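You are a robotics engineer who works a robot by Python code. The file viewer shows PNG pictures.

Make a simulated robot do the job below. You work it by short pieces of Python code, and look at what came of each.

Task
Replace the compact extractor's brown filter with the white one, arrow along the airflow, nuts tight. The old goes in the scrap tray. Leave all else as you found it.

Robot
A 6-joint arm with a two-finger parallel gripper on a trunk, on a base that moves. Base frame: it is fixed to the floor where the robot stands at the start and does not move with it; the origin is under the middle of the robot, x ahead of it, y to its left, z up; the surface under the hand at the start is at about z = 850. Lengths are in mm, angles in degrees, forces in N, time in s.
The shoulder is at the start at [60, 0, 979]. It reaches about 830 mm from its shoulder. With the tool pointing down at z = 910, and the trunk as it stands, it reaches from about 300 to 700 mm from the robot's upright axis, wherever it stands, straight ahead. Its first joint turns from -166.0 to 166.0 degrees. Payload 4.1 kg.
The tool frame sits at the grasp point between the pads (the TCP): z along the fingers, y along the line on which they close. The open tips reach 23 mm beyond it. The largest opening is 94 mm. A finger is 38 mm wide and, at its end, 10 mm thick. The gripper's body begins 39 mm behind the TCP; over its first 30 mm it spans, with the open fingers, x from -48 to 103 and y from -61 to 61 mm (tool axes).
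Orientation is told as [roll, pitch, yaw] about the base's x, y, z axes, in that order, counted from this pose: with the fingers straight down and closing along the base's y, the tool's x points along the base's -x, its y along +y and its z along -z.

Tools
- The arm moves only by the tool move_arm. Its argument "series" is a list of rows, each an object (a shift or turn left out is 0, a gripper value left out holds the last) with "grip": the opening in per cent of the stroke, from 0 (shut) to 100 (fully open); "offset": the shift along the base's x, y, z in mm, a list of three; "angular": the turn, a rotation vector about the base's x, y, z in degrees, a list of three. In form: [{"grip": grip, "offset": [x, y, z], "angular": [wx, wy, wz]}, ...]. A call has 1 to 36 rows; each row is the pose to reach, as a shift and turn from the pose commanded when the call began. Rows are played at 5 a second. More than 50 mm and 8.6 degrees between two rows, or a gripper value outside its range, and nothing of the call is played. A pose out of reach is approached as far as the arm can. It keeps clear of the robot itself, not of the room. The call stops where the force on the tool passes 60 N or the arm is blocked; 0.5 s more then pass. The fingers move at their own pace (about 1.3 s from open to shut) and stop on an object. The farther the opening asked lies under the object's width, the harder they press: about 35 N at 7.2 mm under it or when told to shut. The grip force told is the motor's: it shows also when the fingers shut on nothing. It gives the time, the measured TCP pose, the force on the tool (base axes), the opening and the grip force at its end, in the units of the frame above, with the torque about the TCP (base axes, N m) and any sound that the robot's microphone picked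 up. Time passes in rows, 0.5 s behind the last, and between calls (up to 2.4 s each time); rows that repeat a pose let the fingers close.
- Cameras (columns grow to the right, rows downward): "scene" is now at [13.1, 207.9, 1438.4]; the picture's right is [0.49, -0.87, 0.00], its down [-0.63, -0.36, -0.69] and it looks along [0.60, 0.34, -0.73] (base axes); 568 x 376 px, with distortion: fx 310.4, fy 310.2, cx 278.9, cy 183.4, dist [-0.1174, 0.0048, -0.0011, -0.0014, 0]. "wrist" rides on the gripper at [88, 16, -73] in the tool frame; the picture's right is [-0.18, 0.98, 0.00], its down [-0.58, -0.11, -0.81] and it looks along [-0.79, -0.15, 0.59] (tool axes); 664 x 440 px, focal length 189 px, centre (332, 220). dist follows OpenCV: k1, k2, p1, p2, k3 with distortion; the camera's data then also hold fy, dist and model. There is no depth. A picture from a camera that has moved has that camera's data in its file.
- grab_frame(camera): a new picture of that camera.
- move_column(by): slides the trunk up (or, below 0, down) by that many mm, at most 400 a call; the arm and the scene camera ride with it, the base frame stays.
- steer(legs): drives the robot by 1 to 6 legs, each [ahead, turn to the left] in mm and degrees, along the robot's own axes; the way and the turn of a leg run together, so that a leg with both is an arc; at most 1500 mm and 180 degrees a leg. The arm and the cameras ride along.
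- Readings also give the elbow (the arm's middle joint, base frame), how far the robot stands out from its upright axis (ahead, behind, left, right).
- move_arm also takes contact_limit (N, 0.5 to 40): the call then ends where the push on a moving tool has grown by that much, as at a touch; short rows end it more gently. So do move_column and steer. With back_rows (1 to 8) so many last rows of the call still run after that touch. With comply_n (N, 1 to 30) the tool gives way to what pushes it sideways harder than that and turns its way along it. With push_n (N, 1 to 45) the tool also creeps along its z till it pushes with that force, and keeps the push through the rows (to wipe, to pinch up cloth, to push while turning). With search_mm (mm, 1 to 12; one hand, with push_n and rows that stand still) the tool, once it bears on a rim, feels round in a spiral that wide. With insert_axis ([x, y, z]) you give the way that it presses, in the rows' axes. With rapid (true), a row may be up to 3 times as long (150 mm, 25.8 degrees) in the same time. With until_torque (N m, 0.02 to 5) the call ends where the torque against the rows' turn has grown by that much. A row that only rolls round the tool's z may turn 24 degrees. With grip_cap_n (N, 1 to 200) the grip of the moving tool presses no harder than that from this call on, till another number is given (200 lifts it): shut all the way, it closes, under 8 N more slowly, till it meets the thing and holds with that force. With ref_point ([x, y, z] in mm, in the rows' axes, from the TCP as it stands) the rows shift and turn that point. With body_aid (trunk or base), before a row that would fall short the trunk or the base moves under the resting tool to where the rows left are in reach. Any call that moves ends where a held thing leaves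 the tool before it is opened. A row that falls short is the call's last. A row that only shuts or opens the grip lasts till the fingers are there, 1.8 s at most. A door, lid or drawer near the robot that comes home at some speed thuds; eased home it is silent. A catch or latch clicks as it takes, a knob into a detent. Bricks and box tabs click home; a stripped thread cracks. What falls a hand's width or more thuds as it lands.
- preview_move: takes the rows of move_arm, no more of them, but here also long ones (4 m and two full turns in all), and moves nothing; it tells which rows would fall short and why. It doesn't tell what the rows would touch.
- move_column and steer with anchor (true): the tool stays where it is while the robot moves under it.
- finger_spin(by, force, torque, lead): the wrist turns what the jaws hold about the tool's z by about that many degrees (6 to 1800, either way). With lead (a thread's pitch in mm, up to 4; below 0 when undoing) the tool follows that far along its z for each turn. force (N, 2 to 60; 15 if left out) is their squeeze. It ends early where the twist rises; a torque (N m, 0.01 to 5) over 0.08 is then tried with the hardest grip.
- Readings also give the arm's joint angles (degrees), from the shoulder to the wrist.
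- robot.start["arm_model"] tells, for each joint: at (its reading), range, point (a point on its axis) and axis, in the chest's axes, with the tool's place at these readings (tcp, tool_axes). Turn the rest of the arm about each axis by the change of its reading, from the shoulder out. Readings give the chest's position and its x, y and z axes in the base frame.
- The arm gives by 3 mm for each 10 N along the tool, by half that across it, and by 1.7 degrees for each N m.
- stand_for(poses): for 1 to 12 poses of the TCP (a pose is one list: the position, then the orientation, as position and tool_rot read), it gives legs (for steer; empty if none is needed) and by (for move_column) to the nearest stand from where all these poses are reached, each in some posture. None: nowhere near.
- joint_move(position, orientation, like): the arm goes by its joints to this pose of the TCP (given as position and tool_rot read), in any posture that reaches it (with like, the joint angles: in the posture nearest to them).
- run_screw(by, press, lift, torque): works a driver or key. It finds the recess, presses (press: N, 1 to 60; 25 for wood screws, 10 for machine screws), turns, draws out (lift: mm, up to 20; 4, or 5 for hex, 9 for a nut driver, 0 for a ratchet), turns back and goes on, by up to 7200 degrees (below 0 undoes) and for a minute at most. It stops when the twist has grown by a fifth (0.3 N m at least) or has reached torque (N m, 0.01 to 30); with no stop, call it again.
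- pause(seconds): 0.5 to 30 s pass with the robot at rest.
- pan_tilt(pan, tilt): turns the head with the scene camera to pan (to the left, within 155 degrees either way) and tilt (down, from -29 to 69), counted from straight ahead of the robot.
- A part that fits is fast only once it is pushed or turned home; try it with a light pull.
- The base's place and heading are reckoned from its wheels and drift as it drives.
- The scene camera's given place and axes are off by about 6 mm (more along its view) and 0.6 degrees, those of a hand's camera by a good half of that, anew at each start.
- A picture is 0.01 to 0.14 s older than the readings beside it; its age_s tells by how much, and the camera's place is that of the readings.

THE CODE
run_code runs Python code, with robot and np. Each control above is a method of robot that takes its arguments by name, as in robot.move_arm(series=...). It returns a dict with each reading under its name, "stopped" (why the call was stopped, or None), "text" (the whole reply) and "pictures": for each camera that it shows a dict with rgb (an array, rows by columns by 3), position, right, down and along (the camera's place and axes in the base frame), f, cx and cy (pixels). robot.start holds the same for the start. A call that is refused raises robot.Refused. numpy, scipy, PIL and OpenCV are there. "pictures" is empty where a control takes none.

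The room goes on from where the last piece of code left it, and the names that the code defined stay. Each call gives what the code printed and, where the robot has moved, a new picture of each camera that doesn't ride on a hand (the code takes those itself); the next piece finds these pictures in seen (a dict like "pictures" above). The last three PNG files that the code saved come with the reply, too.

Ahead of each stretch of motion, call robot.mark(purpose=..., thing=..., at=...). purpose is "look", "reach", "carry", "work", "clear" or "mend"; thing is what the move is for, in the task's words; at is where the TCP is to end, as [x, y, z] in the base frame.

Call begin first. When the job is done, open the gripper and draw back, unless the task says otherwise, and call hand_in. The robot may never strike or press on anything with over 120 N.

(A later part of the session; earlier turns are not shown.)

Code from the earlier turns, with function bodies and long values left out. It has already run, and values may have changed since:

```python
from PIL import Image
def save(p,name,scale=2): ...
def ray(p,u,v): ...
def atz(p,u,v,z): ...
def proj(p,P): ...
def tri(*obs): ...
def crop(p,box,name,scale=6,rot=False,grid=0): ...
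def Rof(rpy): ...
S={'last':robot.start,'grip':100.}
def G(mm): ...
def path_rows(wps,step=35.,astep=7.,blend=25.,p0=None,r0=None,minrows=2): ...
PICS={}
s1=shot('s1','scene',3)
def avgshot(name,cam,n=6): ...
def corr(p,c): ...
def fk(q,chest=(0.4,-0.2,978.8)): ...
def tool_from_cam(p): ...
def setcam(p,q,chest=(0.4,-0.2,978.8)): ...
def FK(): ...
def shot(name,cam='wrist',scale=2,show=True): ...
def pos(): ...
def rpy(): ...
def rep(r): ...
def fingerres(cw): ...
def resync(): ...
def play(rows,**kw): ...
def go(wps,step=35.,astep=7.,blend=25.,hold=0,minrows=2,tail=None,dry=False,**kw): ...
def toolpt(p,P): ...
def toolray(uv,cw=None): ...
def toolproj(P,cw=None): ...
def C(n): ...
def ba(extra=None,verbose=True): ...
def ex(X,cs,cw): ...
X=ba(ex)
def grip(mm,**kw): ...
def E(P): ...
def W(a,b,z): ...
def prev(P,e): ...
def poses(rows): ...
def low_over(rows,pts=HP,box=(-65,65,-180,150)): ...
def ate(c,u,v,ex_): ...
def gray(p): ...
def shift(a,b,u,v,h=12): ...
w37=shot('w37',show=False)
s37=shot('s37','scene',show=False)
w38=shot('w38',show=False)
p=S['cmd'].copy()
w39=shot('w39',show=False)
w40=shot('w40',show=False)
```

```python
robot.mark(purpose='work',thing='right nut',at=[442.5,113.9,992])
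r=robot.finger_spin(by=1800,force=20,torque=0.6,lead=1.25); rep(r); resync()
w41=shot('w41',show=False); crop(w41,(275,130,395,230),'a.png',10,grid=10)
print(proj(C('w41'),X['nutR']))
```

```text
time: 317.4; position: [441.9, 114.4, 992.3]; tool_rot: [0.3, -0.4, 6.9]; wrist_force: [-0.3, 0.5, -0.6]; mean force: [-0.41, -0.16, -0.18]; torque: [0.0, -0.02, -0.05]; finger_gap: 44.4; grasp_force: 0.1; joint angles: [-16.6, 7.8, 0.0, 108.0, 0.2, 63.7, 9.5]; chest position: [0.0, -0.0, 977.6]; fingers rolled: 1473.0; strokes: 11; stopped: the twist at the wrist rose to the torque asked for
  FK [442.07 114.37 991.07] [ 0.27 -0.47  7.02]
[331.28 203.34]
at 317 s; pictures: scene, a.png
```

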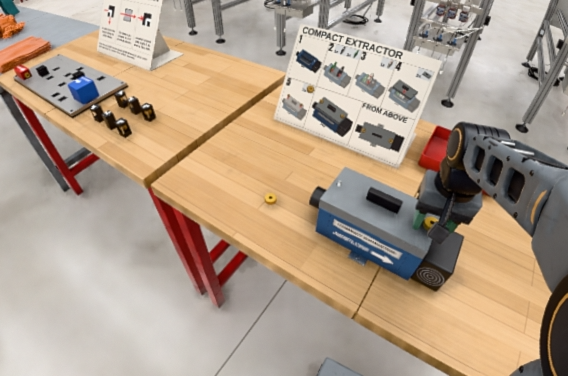

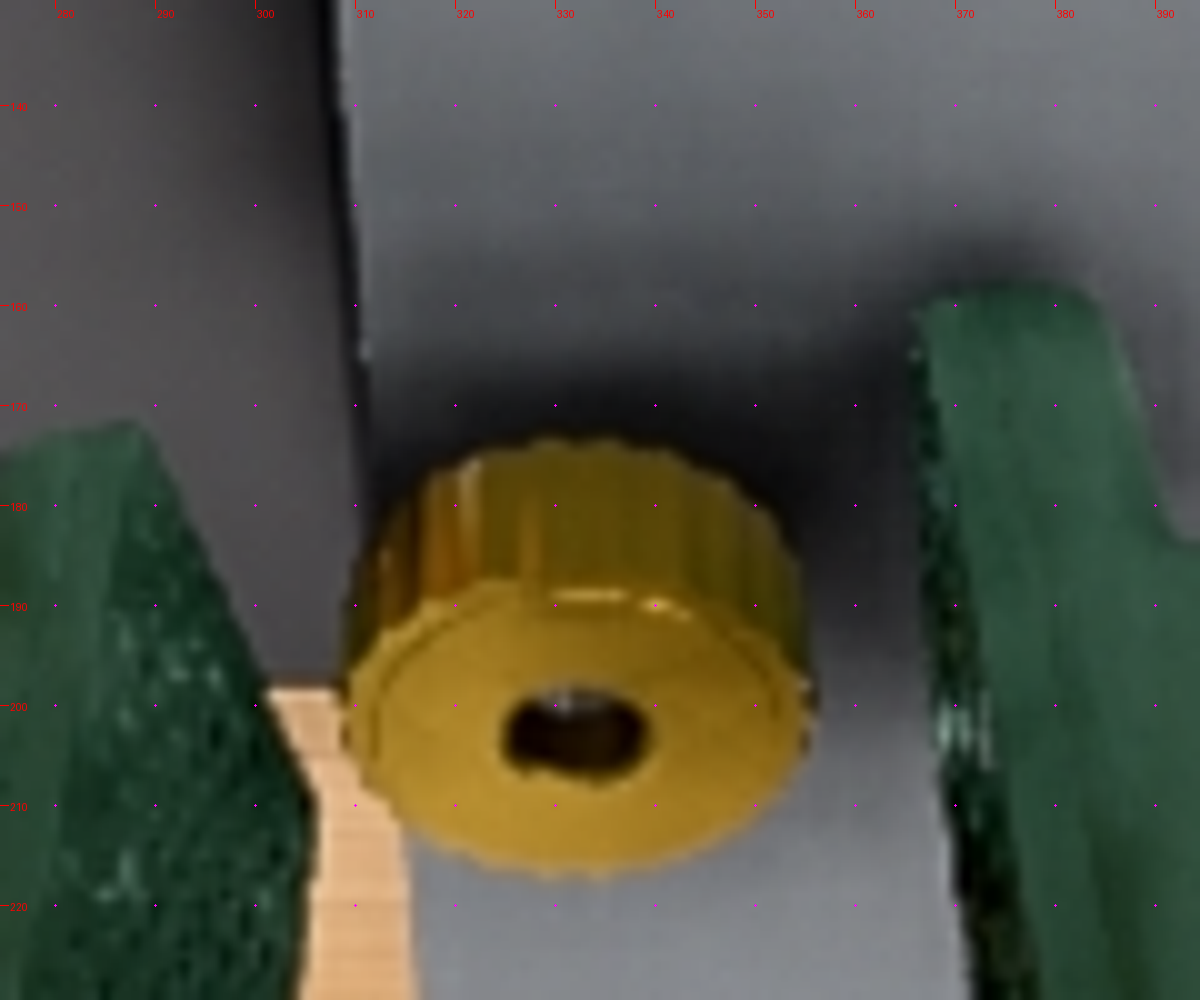

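```python
robot.mark(purpose='reach',thing='left nut',at=[429.9,465.5,874.5])
p=S['cmd'].copy()
rows=go([([p[0],p[1],1045],None,None),([429.9,465.5,1035],[0,0,10],None),([429.9,465.5,897],None,None)],step=32,blend=18,dry=True)
print(low_over(rows),robot.preview_move(series=rows)['text'])
r=play(rows)
w42=shot('w42',show=False); crop(w42,(275,130,395,230),'a.png',10,grid=10)
print(proj(C('w42'),[429.9,465.5,864.5]))
s42=shot('s42','scene',show=False); crop(s42,(380,170,480,270),'b.png',8,grid=10)
```

```text
[980, 1006, 1021, 1020, 1020, 1019, 1018, 1017, 1016, 1015, 1014, 1076, None, None, None, None, None, None, None] every row is in reach
time: 321.7; position: [429.7, 464.8, 897.9]; tool_rot: [0.2, 0.0, 9.7]; wrist_force: [0.7, -0.6, 0.1]; torque: [0.01, -0.03, 0.0]; finger_gap: 44.4; grasp_force: 0.0; joint angles: [-51.5, 50.1, 0.0, 58.9, 0.2, 70.8, 41.7]; joints allow a turn about the tool's z of: [130.0, -210.0]; chest position: [0.0, 0.1, 977.6]
  FK [429.08 464.97 897.76] [ 0.29 -0.03  9.74]
[332.94 178.9 ]
at 322 s; pictures: scene, a.png, b.png
```

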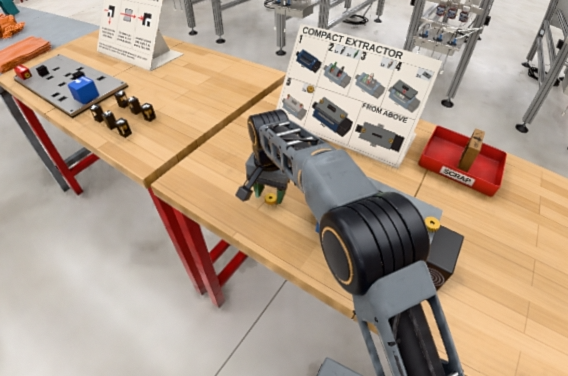

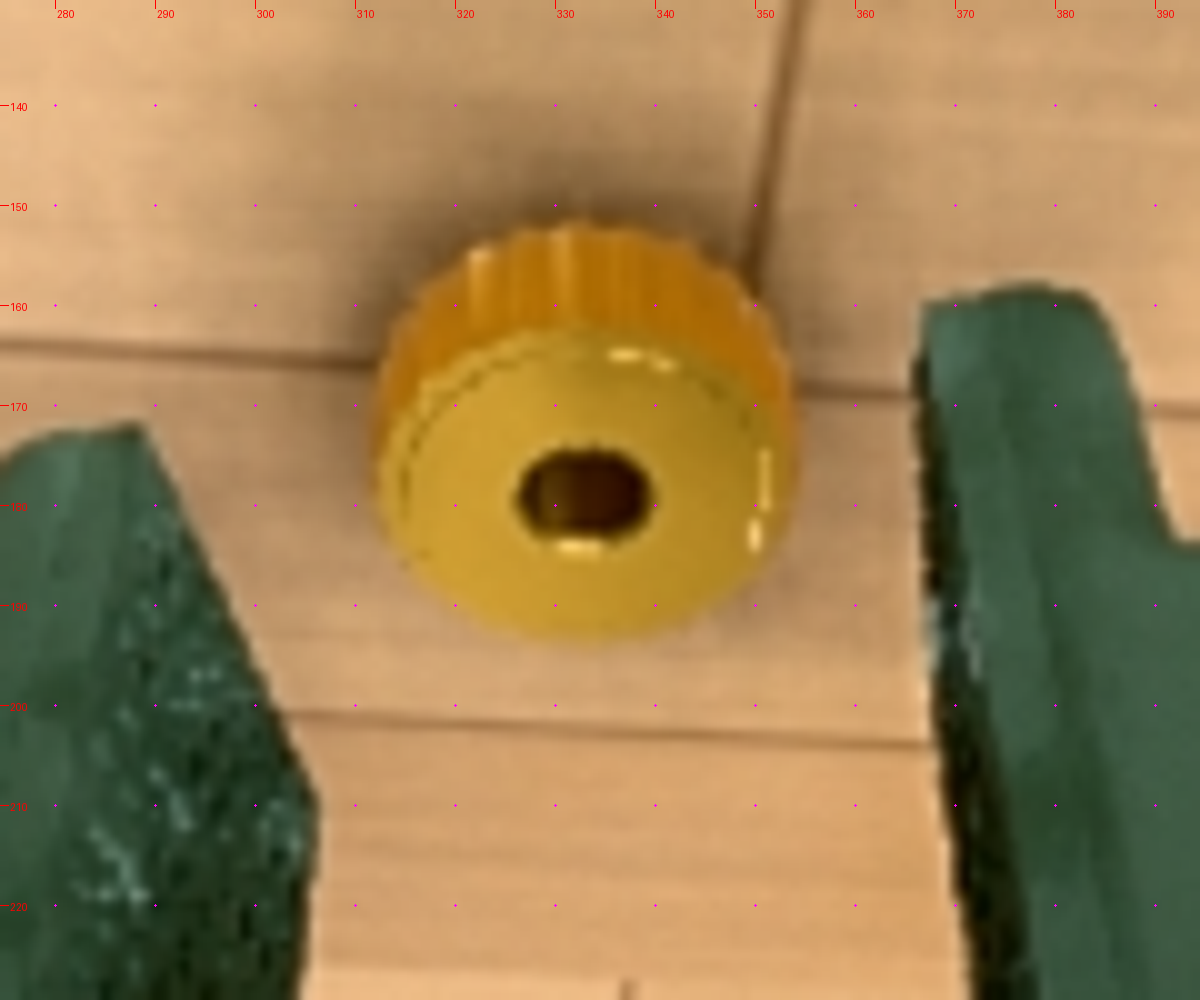

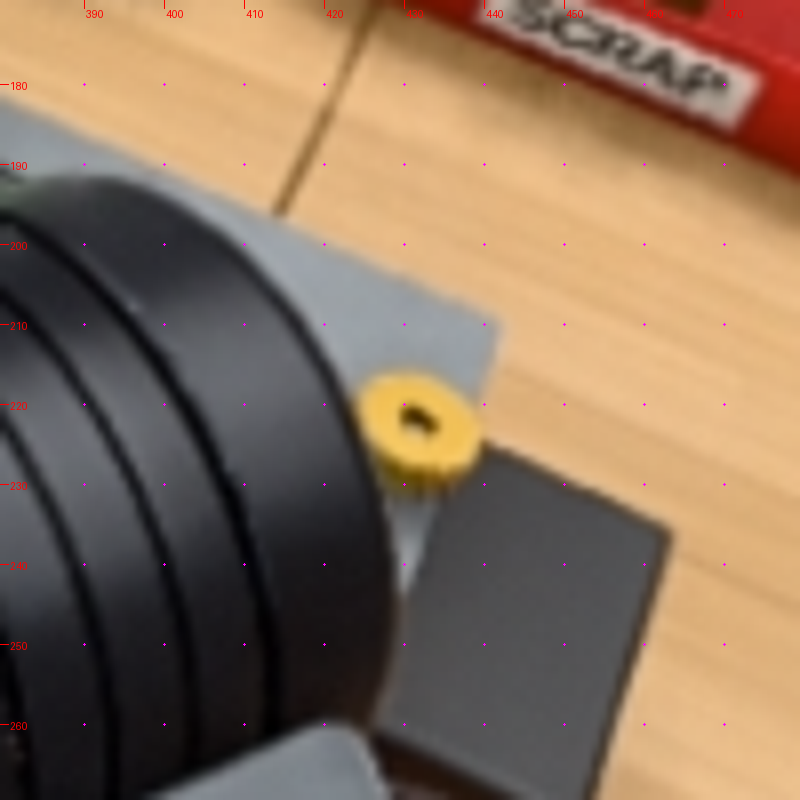

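```python
S['cmd']=S['cmd']+[-0.6,-0.5,0.8]; S['cmdR']=np.array([0.2,0,9.75])
r=go([([429.9,465.5,875],[0,0,10],None)],step=8,contact_limit=3)
r=grip(0,grip_cap_n=20)
ZG=pos()[2]
w43=shot('w43',show=False); crop(w43,(275,130,395,230),'b.png',7,grid=10)
robot.mark(purpose='carry',thing='left nut',at=[460,311,996])
p=S['cmd'].copy()
r=go([([p[0],p[1],1015],[0,0,40],None),([460,311,1030],[0,0,90],None),([460,311,1009],None,None)],step=28,blend=14)
w44=shot('w44',show=False); crop(w44,(275,130,395,230),'a.png',10,grid=10)
print([proj(C('w44'),[460,311,z]) for z in(964.6,977)], toolproj([0,0,ZG-864.5]))
```

```text
time: 323.1; position: [430.3, 466.4, 873.5]; tool_rot: [0.3, 0.0, 9.7]; wrist_force: [-0.3, -0.6, -1.1]; torque: [0.0, 0.03, -0.01]; finger_gap: 44.4; grasp_force: 0.1; joint angles: [-51.4, 51.9, 0.0, 59.8, 0.2, 68.1, 41.6]; joints allow a turn about the tool's z of: [130.0, -210.0]; chest position: [0.0, 0.1, 977.6]
  FK [430.75 465.39 873.95] [ 0.28 -0.03  9.73]
time: 324.7; position: [430.4, 467.2, 875.5]; tool_rot: [0.1, 0.0, 10.2]; wrist_force: [-0.8, -0.7, 0.6]; mean force: [-0.13, -0.22, 0.04]; torque: [-0.02, -0.05, 0.04]; finger_gap: 29.2; grasp_force: 19.9; joint angles: [-51.5, 52.1, 0.0, 59.4, 0.0, 68.5, 41.2]; joints allow a turn about the tool's z of: [130.0, -210.0]; chest position: [0.0, -0.0, 977.6]
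  FK [430.55 465.79 874.15] [ 0.01 -0.01 10.31]
time: 328.2; position: [460.3, 309.9, 1009.3]; tool_rot: [0.2, 0.2, 89.9]; wrist_force: [-0.1, -0.3, 0.1]; torque: [0.01, 0.03, -0.01]; finger_gap: 29.2; grasp_force: 20.1; joint angles: [-37.8, 26.8, 0.0, 78.5, 0.0, 74.9, -52.0]; joints allow a turn about the tool's z of: [220.0, -120.0]; chest position: [0.1, 0.1, 977.6]
  FK [ 460.67  310.72 1009.07] [ 0.15  0.11 89.81]
[array([333.25, 167.77]), array([333.33, 179.41])] [332.36 204.  ]
at 328 s; pictures: scene, b.png, a.png
```

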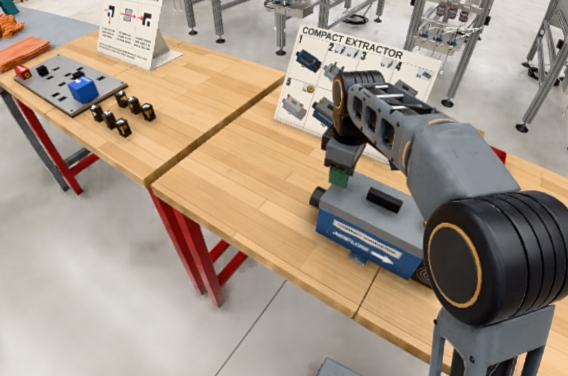

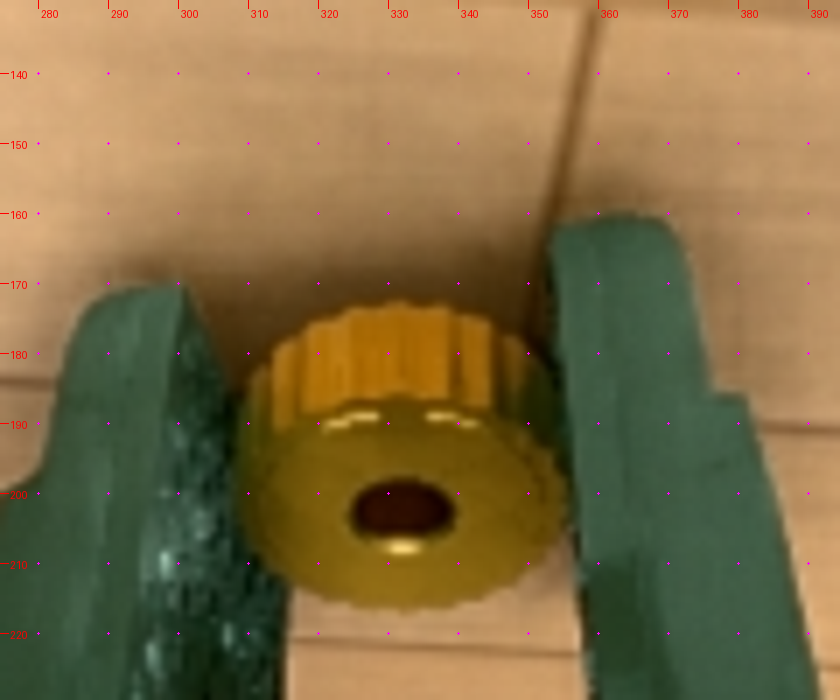

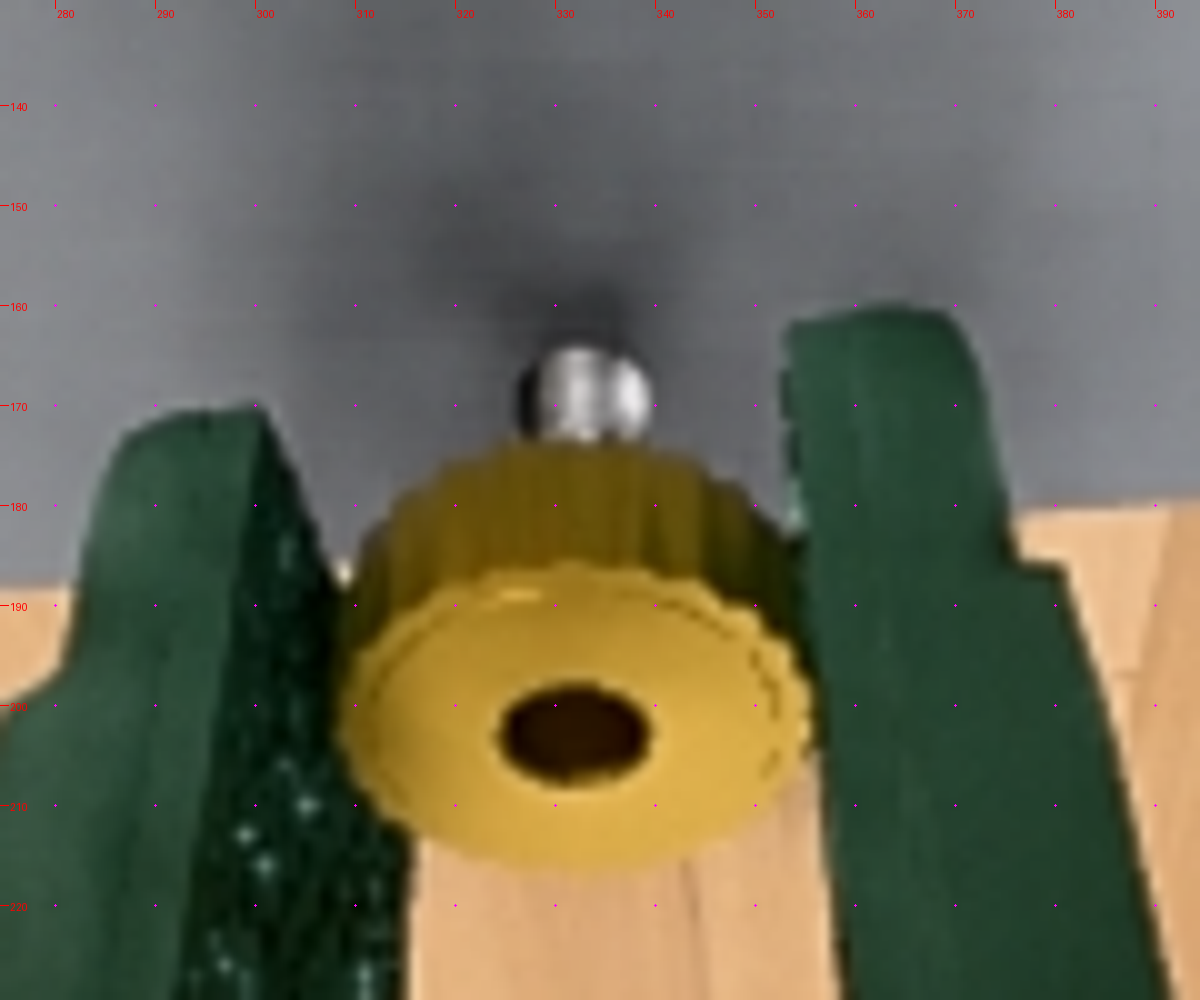

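```python
r=go([([458.9,312.1,1005],None,None),([458.9,312.1,991],None,None)],step=2,blend=1,contact_limit=3)
w45=shot('w45',show=False); crop(w45,(275,130,395,230),'a.png',10,grid=10)
```

```text
time: 330.5; position: [458.9, 312.4, 996.5]; tool_rot: [0.2, 0.2, 89.7]; wrist_force: [-0.2, 0.4, 0.5]; torque: [-0.02, 0.03, -0.02]; finger_gap: 29.2; grasp_force: 20.3; joint angles: [-38.0, 27.4, 0.0, 80.0, 0.0, 72.9, -51.8]; joints allow a turn about the tool's z of: [220.0, -120.0]; chest position: [0.0, -0.0, 977.6]; stopped in row 9: the force on the tool changed by as much as was asked; the commanded pose now lies on the row's line, as far along as the tool got
  FK [459.66 312.16 995.02] [ 0.23  0.17 89.81]
at 331 s; pictures: scene, a.png
```

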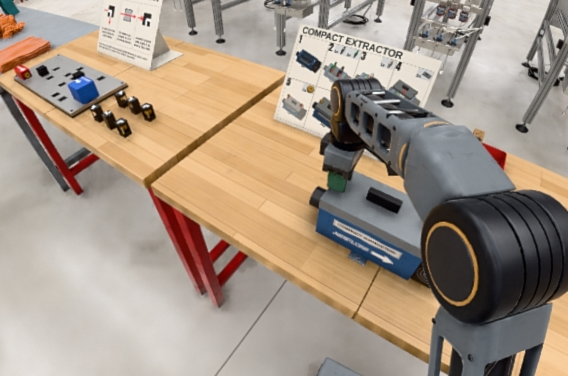

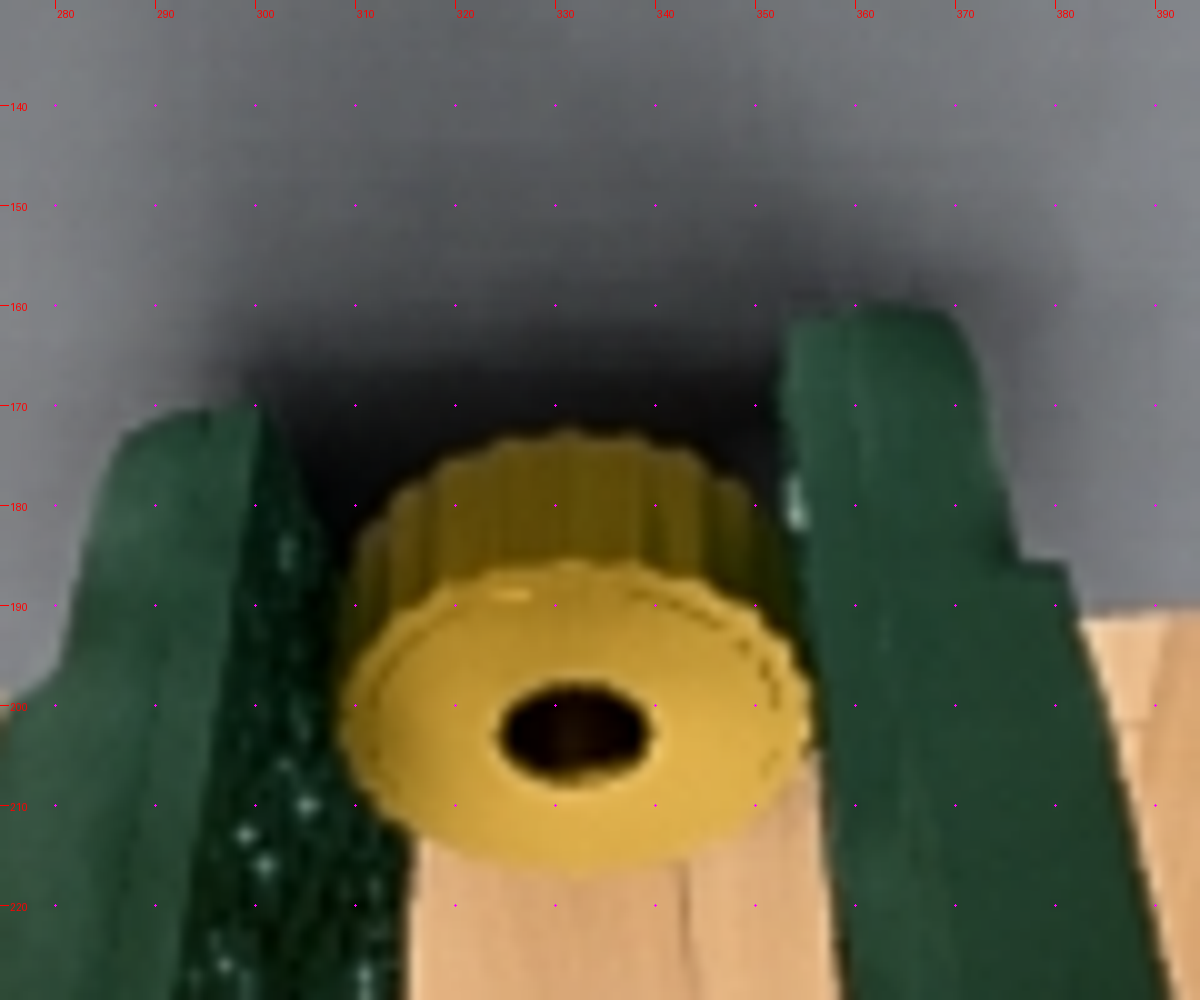

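```python
robot.mark(purpose='work',thing='left nut',at=[459.7,311.5,990])
r=robot.finger_spin(by=1800,force=20,torque=0.6,lead=1.25); rep(r); resync()
w46=shot('w46'); crop(w46,(275,130,395,230),'a.png',10,grid=10)
print(proj(C('w46'),[459.7,311.2,980.5]))
```

```text
time: 387.0; position: [459.4, 310.5, 989.0]; tool_rot: [-0.4, 0.1, -110.5]; wrist_force: [0.1, 0.0, 0.3]; mean force: [-0.02, 0.02, 0.28]; torque: [-0.03, -0.02, 0.03]; finger_gap: 45.4; grasp_force: 0.0; joint angles: [-37.8, 27.3, 0.0, 81.3, 0.4, 71.4, 148.2]; chest position: [0.0, -0.0, 977.6]; fingers rolled: 1460.0; strokes: 9
  FK [459.23 311.09 988.39] [  -0.32    0.21 -110.52]
[333.   205.85]
at 387 s; pictures: scene, w46.png, a.png
```

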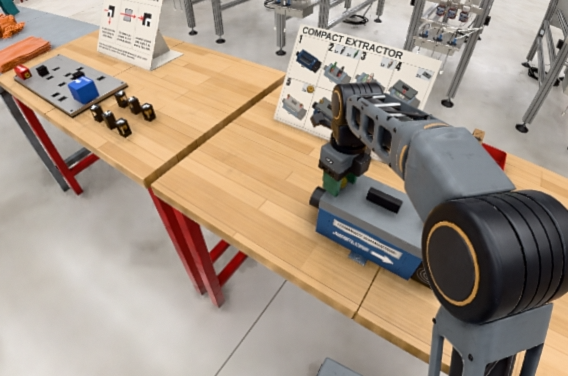

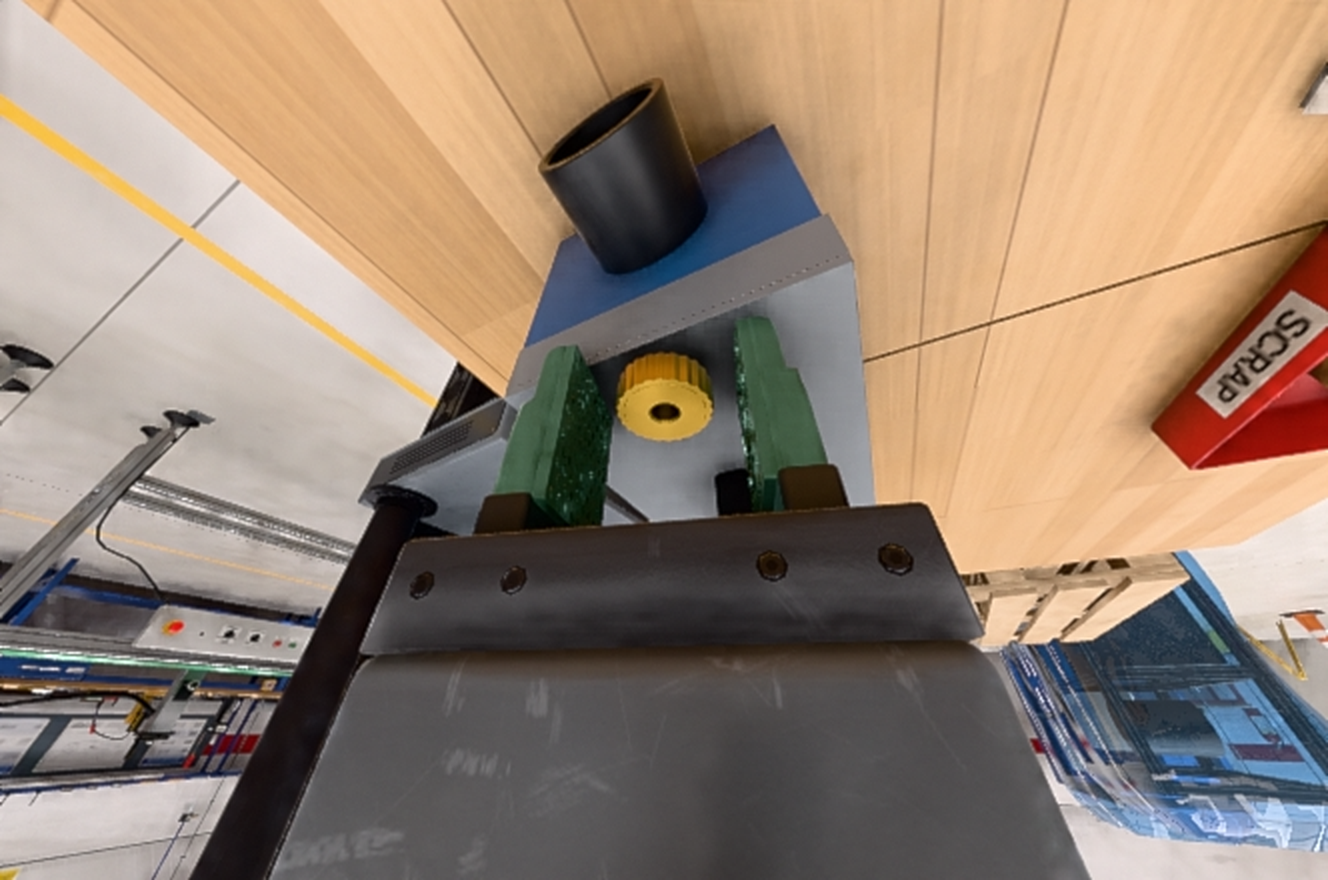

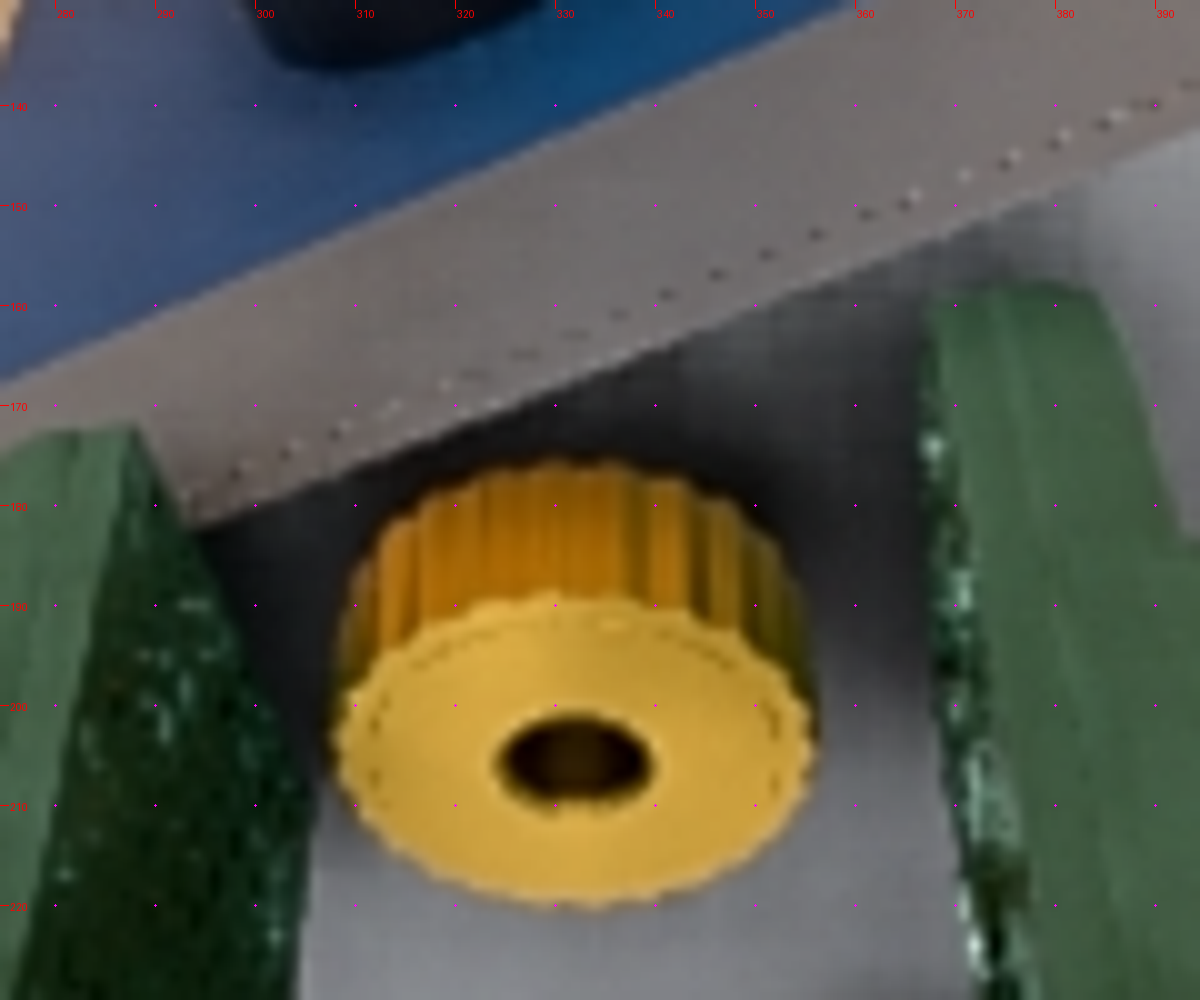

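```python
r=robot.finger_spin(by=360,force=20,torque=0.6,lead=1.25); rep(r); resync()
w47=shot('w47',show=False); crop(w47,(275,130,395,230),'a.png',10,grid=10)
print(proj(C('w47'),[459.7,311.2,980.5]))
```

```text
time: 415.3; position: [459.4, 310.9, 988.9]; tool_rot: [0.0, -0.2, 96.0]; wrist_force: [0.1, -0.1, -0.5]; mean force: [0.22, 0.06, -0.15]; torque: [-0.02, 0.02, -0.01]; finger_gap: 44.9; grasp_force: 0.0; joint angles: [-37.9, 27.3, 0.0, 81.4, 0.2, 71.2, -58.1]; chest position: [0.0, -0.0, 977.6]; fingers rolled: 208.0; strokes: 5; stopped: it turns too hard, or the strokes slip, at about 0.48 N m
  FK [459.21 311.43 987.81] [ 0.01 -0.22 95.94]
[331.52 206.69]
at 415 s; pictures: scene, a.png
```

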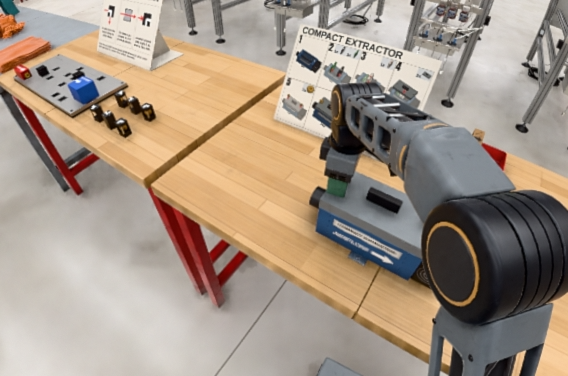

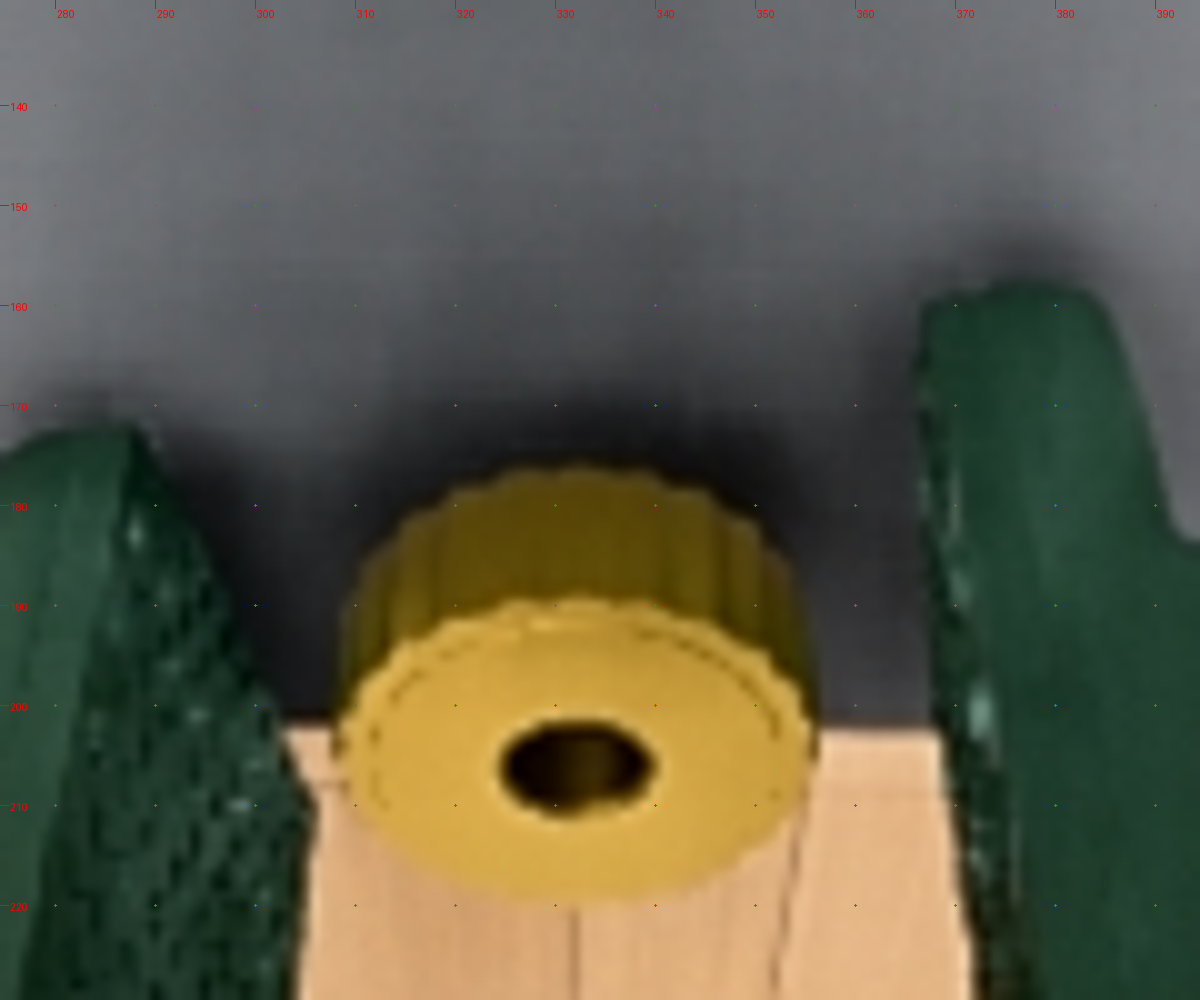

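```python
r=play([{'offset':[0,0,1.2]},{'offset':[0,0,1.2],'grip':0.}],grip_cap_n=200)
if r['grasp_force']<25: r=play([{'grip':0.}])
y0=rpy()[2]
r=play([{'offset':[0,0,0],'angular':[0,0,-2.0*(i+1)]} for i in range(20)],until_torque=0.6)
print('turned',y0-rpy()[2])
w48=shot('w48',show=False); crop(w48,(275,130,395,230),'a.png',10,grid=10)
```

```text
time: 416.4; position: [459.4, 310.8, 989.4]; tool_rot: [0.0, -0.2, 96.0]; wrist_force: [3.3, -0.1, -0.1]; torque: [-0.02, 0.27, 0.04]; finger_gap: 28.9; grasp_force: 35.1; joint angles: [-37.9, 27.2, 0.0, 81.4, 0.1, 71.2, -58.1]; joints allow a turn about the tool's z of: [230.0, -110.0]; chest position: [0.2, -0.0, 977.6]
  FK [459.58 311.19 988.69] [-0.13 -0.2  95.97]
time: 422.8; position: [459.3, 311.7, 990.5]; tool_rot: [-0.2, -0.1, 56.4]; wrist_force: [0.5, -0.4, 0.4]; torque: [-0.01, -0.03, 0.3]; finger_gap: 29.3; grasp_force: 35.1; joint angles: [-38.0, 27.4, 0.0, 81.1, -0.1, 71.5, -18.3]; joints allow a turn about the tool's z of: [190.0, -150.0]; chest position: [0.0, -0.0, 977.6]
  FK [459.52 311.67 988.66] [-0.09  0.02 56.34]
turned 39.63643219628699
at 423 s; pictures: scene, a.png
```

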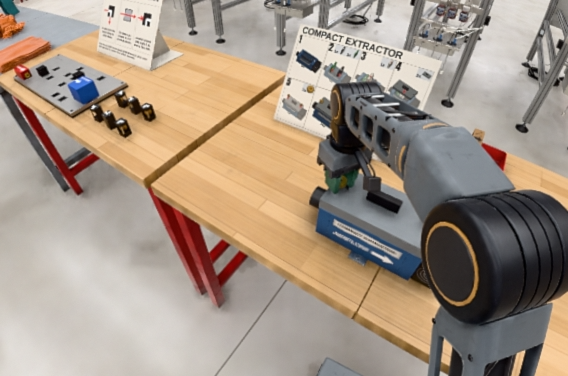

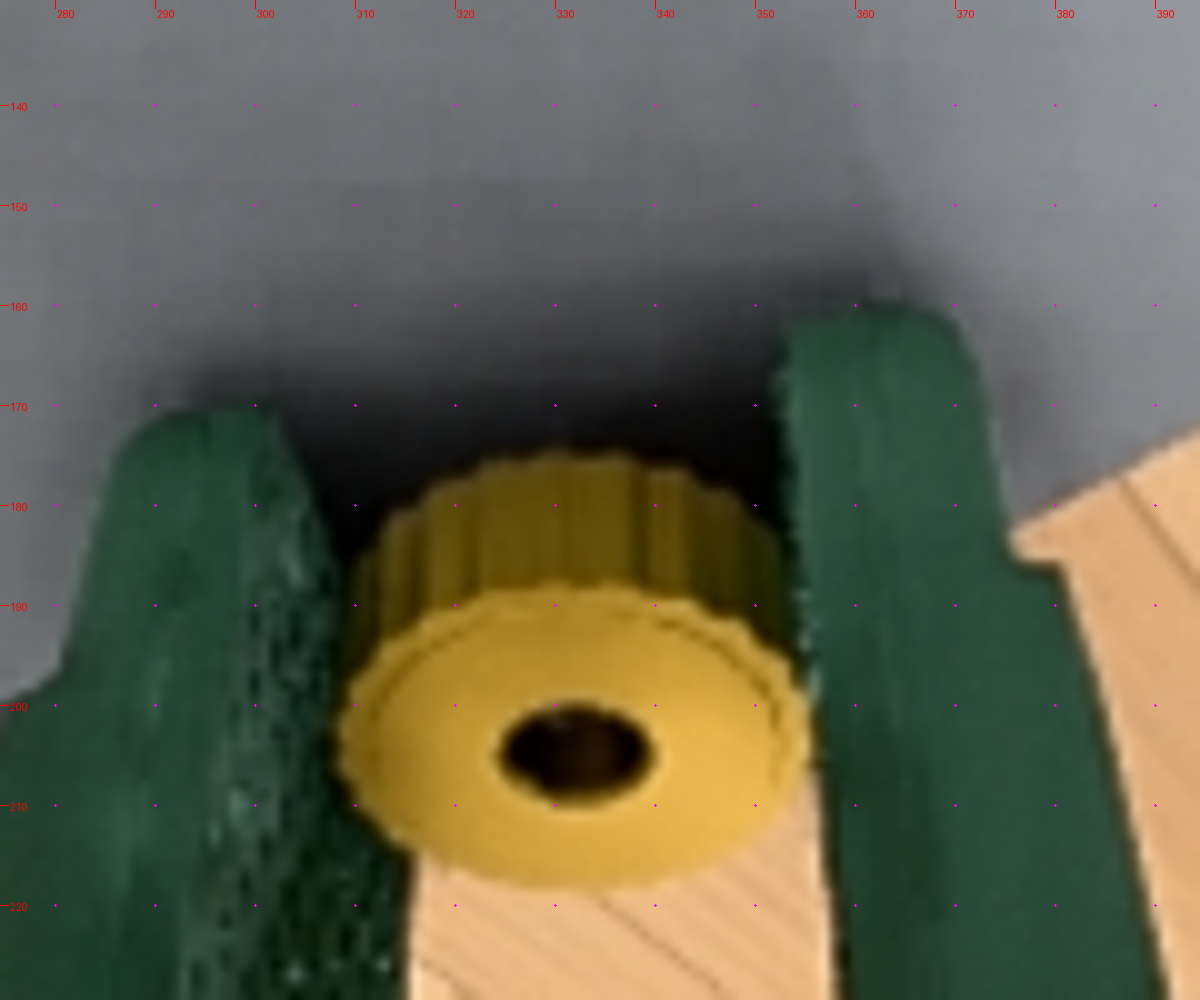

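```python
from scipy.ndimage import map_coordinates
print(S['last']['text'])
def unwrap(n,uv,z=980.5):
    c=C(n); ctr=atz(c,*uv,z); im=PICS[n]['rgb'].astype(float)
    th=np.radians(np.arange(0,360,.25)); rr=np.arange(11,18,.1)
    P=ctr[None,None]+np.stack([np.outer(rr,np.cos(th)),np.outer(rr,np.sin(th)),np.zeros((len(rr),len(th)))],-1)
    q=P-c['position']; d=q@c['along']; u=332+c['f']*(q@c['right'])/d; v=220+c['f']*(q@c['down'])/d
    return np.stack([map_coordinates(im[...,k],[v,u],order=3) for k in range(3)],-1)
U={n:unwrap(n,uv) for n,uv in(('w11',(331.9,178.1)),('w12',(332,203.8)),('w46',(332.1,205.6)),('w47',(332.3,206)),('w48',(332.2,204.8)))}
Image.fromarray(np.clip(np.vstack(list(U.values())),0,255).astype(np.uint8)).resize((1440,700)).save('a.png')
from scipy.ndimage import gaussian_filter1d
th=np.radians(np.arange(0,360,.25))
for n,A in U.items():
    ref=A[10:18].mean(0); sig=-np.linalg.norm(A[28:48]-ref,axis=2).mean(0); sig=sig-gaussian_filter1d(sig,30,mode='wrap')
    F={k:(sig*np.exp(-1j*k*th)).mean() for k in range(16,45)}; k=max(F,key=lambda k:abs(F[k]))
    print(n,k,round(abs(F[k]),2),{k:(round(abs(F[k]),1),round((-np.degrees(np.angle(F[k]))/k)%(360/k),1)) for k in(24,28,30,32)})
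```

```text
time: 422.8
position: [459.3, 311.7, 990.5]
tool_rot: [-0.2, -0.1, 56.4]
wrist_force: [0.5, -0.4, 0.4]
torque: [-0.01, -0.03, 0.3]
finger_gap: 29.3
grasp_force: 35.1
joint angles: [-38.0, 27.4, 0.0, 81.1, -0.1, 71.5, -18.3]
elbow: [199.3, 109.7, 1239.3]
joints allow a turn about the tool's z of: [190.0, -150.0]
trunk travel left (down, up): [-409.0, 181.0]
robot x, y, heading: [-1.0, 3.2, 0.1]
stands out: [514.0, 255.0, 364.0, 268.0]
chest position: [0.0, -0.0, 977.6]
chest axes: [[1.0, 0.0, 0.0], [0.0, 1.0, -0.0001], [0.0, 0.0001, 1.0]]
head pan, tilt: [29.5, 46.5]
w11 24 6.36 {24: (np.float64(6.4), np.float64(2.1)), 28: (np.float64(0.3), np.float64(4.6)), 30: (np.float64(0.4), np.float64(6.8)), 32: (np.float64(0.5), np.float64(0.5))}
w12 24 2.53 {24: (np.float64(2.5), np.float64(1.8)), 28: (np.float64(0.6), np.float64(4.9)), 30: (np.float64(0.1), np.float64(5.7)), 32: (np.float64(1.1), np.float64(11.2))}
w46 24 2.72 {24: (np.float64(2.7), np.float64(4.9)), 28: (np.float64(1.9), np.float64(0.1)), 30: (np.float64(0.8), np.float64(2.9)), 32: (np.float64(0.5), np.float64(2.2))}
w47 24 2.62 {24: (np.float64(2.6), np.float64(9.9)), 28: (np.float64(1.4), np.float64(8.3)), 30: (np.float64(0.9), np.float64(5.6)), 32: (np.float64(0.1), np.float64(10.4))}
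w48 24 3.54 {24: (np.float64(3.5), np.float64(5.3)), 28: (np.float64(0.5), np.float64(11.6)), 30: (np.float64(1.3), np.float64(4.0)), 32: (np.float64(0.4), np.float64(6.6))}
at 423 s; pictures: a.png
```

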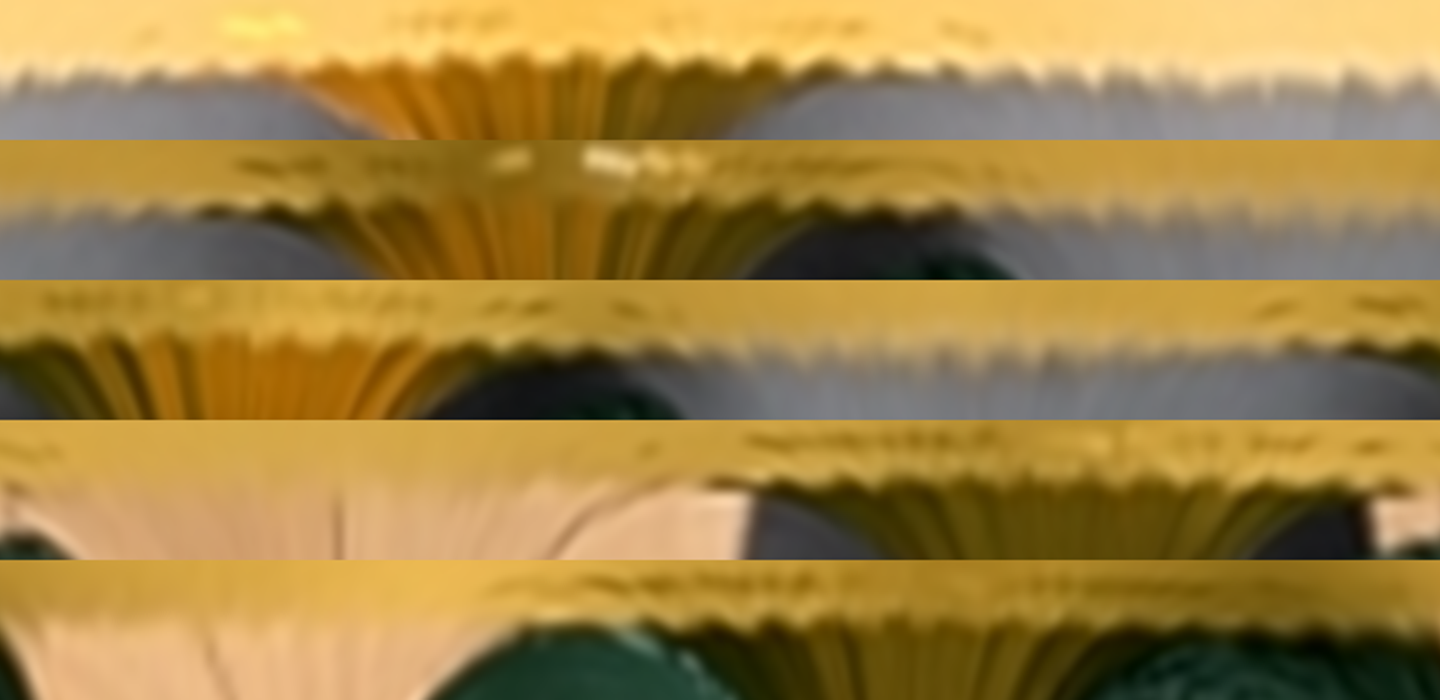

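```python
robot.mark(purpose='clear',thing='left nut',at=[390,90,1110])
r=grip(48)
p=S['cmd'].copy()
r=go([([p[0],p[1],1065],None,G(60)),([390,90,1110],None,100)],step=30,blend=22)
w49=shot('w49'); s49=shot('s49','scene',show=False); crop(s49,(265,100,520,310),'a.png',5)
Image.fromarray(np.hstack([s1['rgb'][160:300,300:470],s49['rgb'][160:300,300:470]])).resize((340*4,140*4),Image.BICUBIC).save('b.png')
for nm,u,v in(('nutL',340,181),('nutR',431,224),('handle',385,200),('card',330,110),('fan',430,276),('other bench',120,115)): print(nm,shift(s1,s49,u,v,8))
```

```text
time: 423.6; position: [459.2, 311.9, 990.3]; tool_rot: [-0.1, 0.0, 55.8]; wrist_force: [-0.4, 0.6, -0.6]; mean force: [-0.14, -0.28, 0.37]; torque: [-0.02, -0.02, 0.01]; finger_gap: 48.0; grasp_force: 0.1; joint angles: [-38.0, 27.4, 0.0, 81.1, -0.1, 71.5, -17.8]; joints allow a turn about the tool's z of: [190.0, -150.0]; chest position: [0.0, -0.0, 977.6]
  FK [459.52 311.67 988.66] [-0.09  0.01 55.84]
time: 426.4; position: [389.8, 90.3, 1111.7]; tool_rot: [0.1, -0.2, 55.9]; wrist_force: [-0.1, 0.1, 0.2]; torque: [-0.02, -0.02, -0.02]; finger_gap: 92.5; grasp_force: 0.1; joint angles: [-15.2, -6.2, 0.0, 103.3, 0.2, 82.9, -40.7]; joints allow a turn about the tool's z of: [210.0, -130.0]; chest position: [-0.1, -0.0, 977.6]
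  FK [ 388.88   89.89 1109.25] [ 0.15 -0.14 55.88]
nutL (array([-0.07, -0.14], dtype=float32), 0.985)
nutR (array([-0.55,  0.09], dtype=float32), 0.852)
handle (array([-1.67, -1.43], dtype=float32), 0.998)
card (array([-0.05, -0.21], dtype=float32), 0.999)
fan (array([ 0.2 , -0.15], dtype=float32), 0.945)
other bench (array([-0.09, -0.11], dtype=float32), 0.995)
at 426 s; pictures: scene, w49.png, a.png, b.png
```

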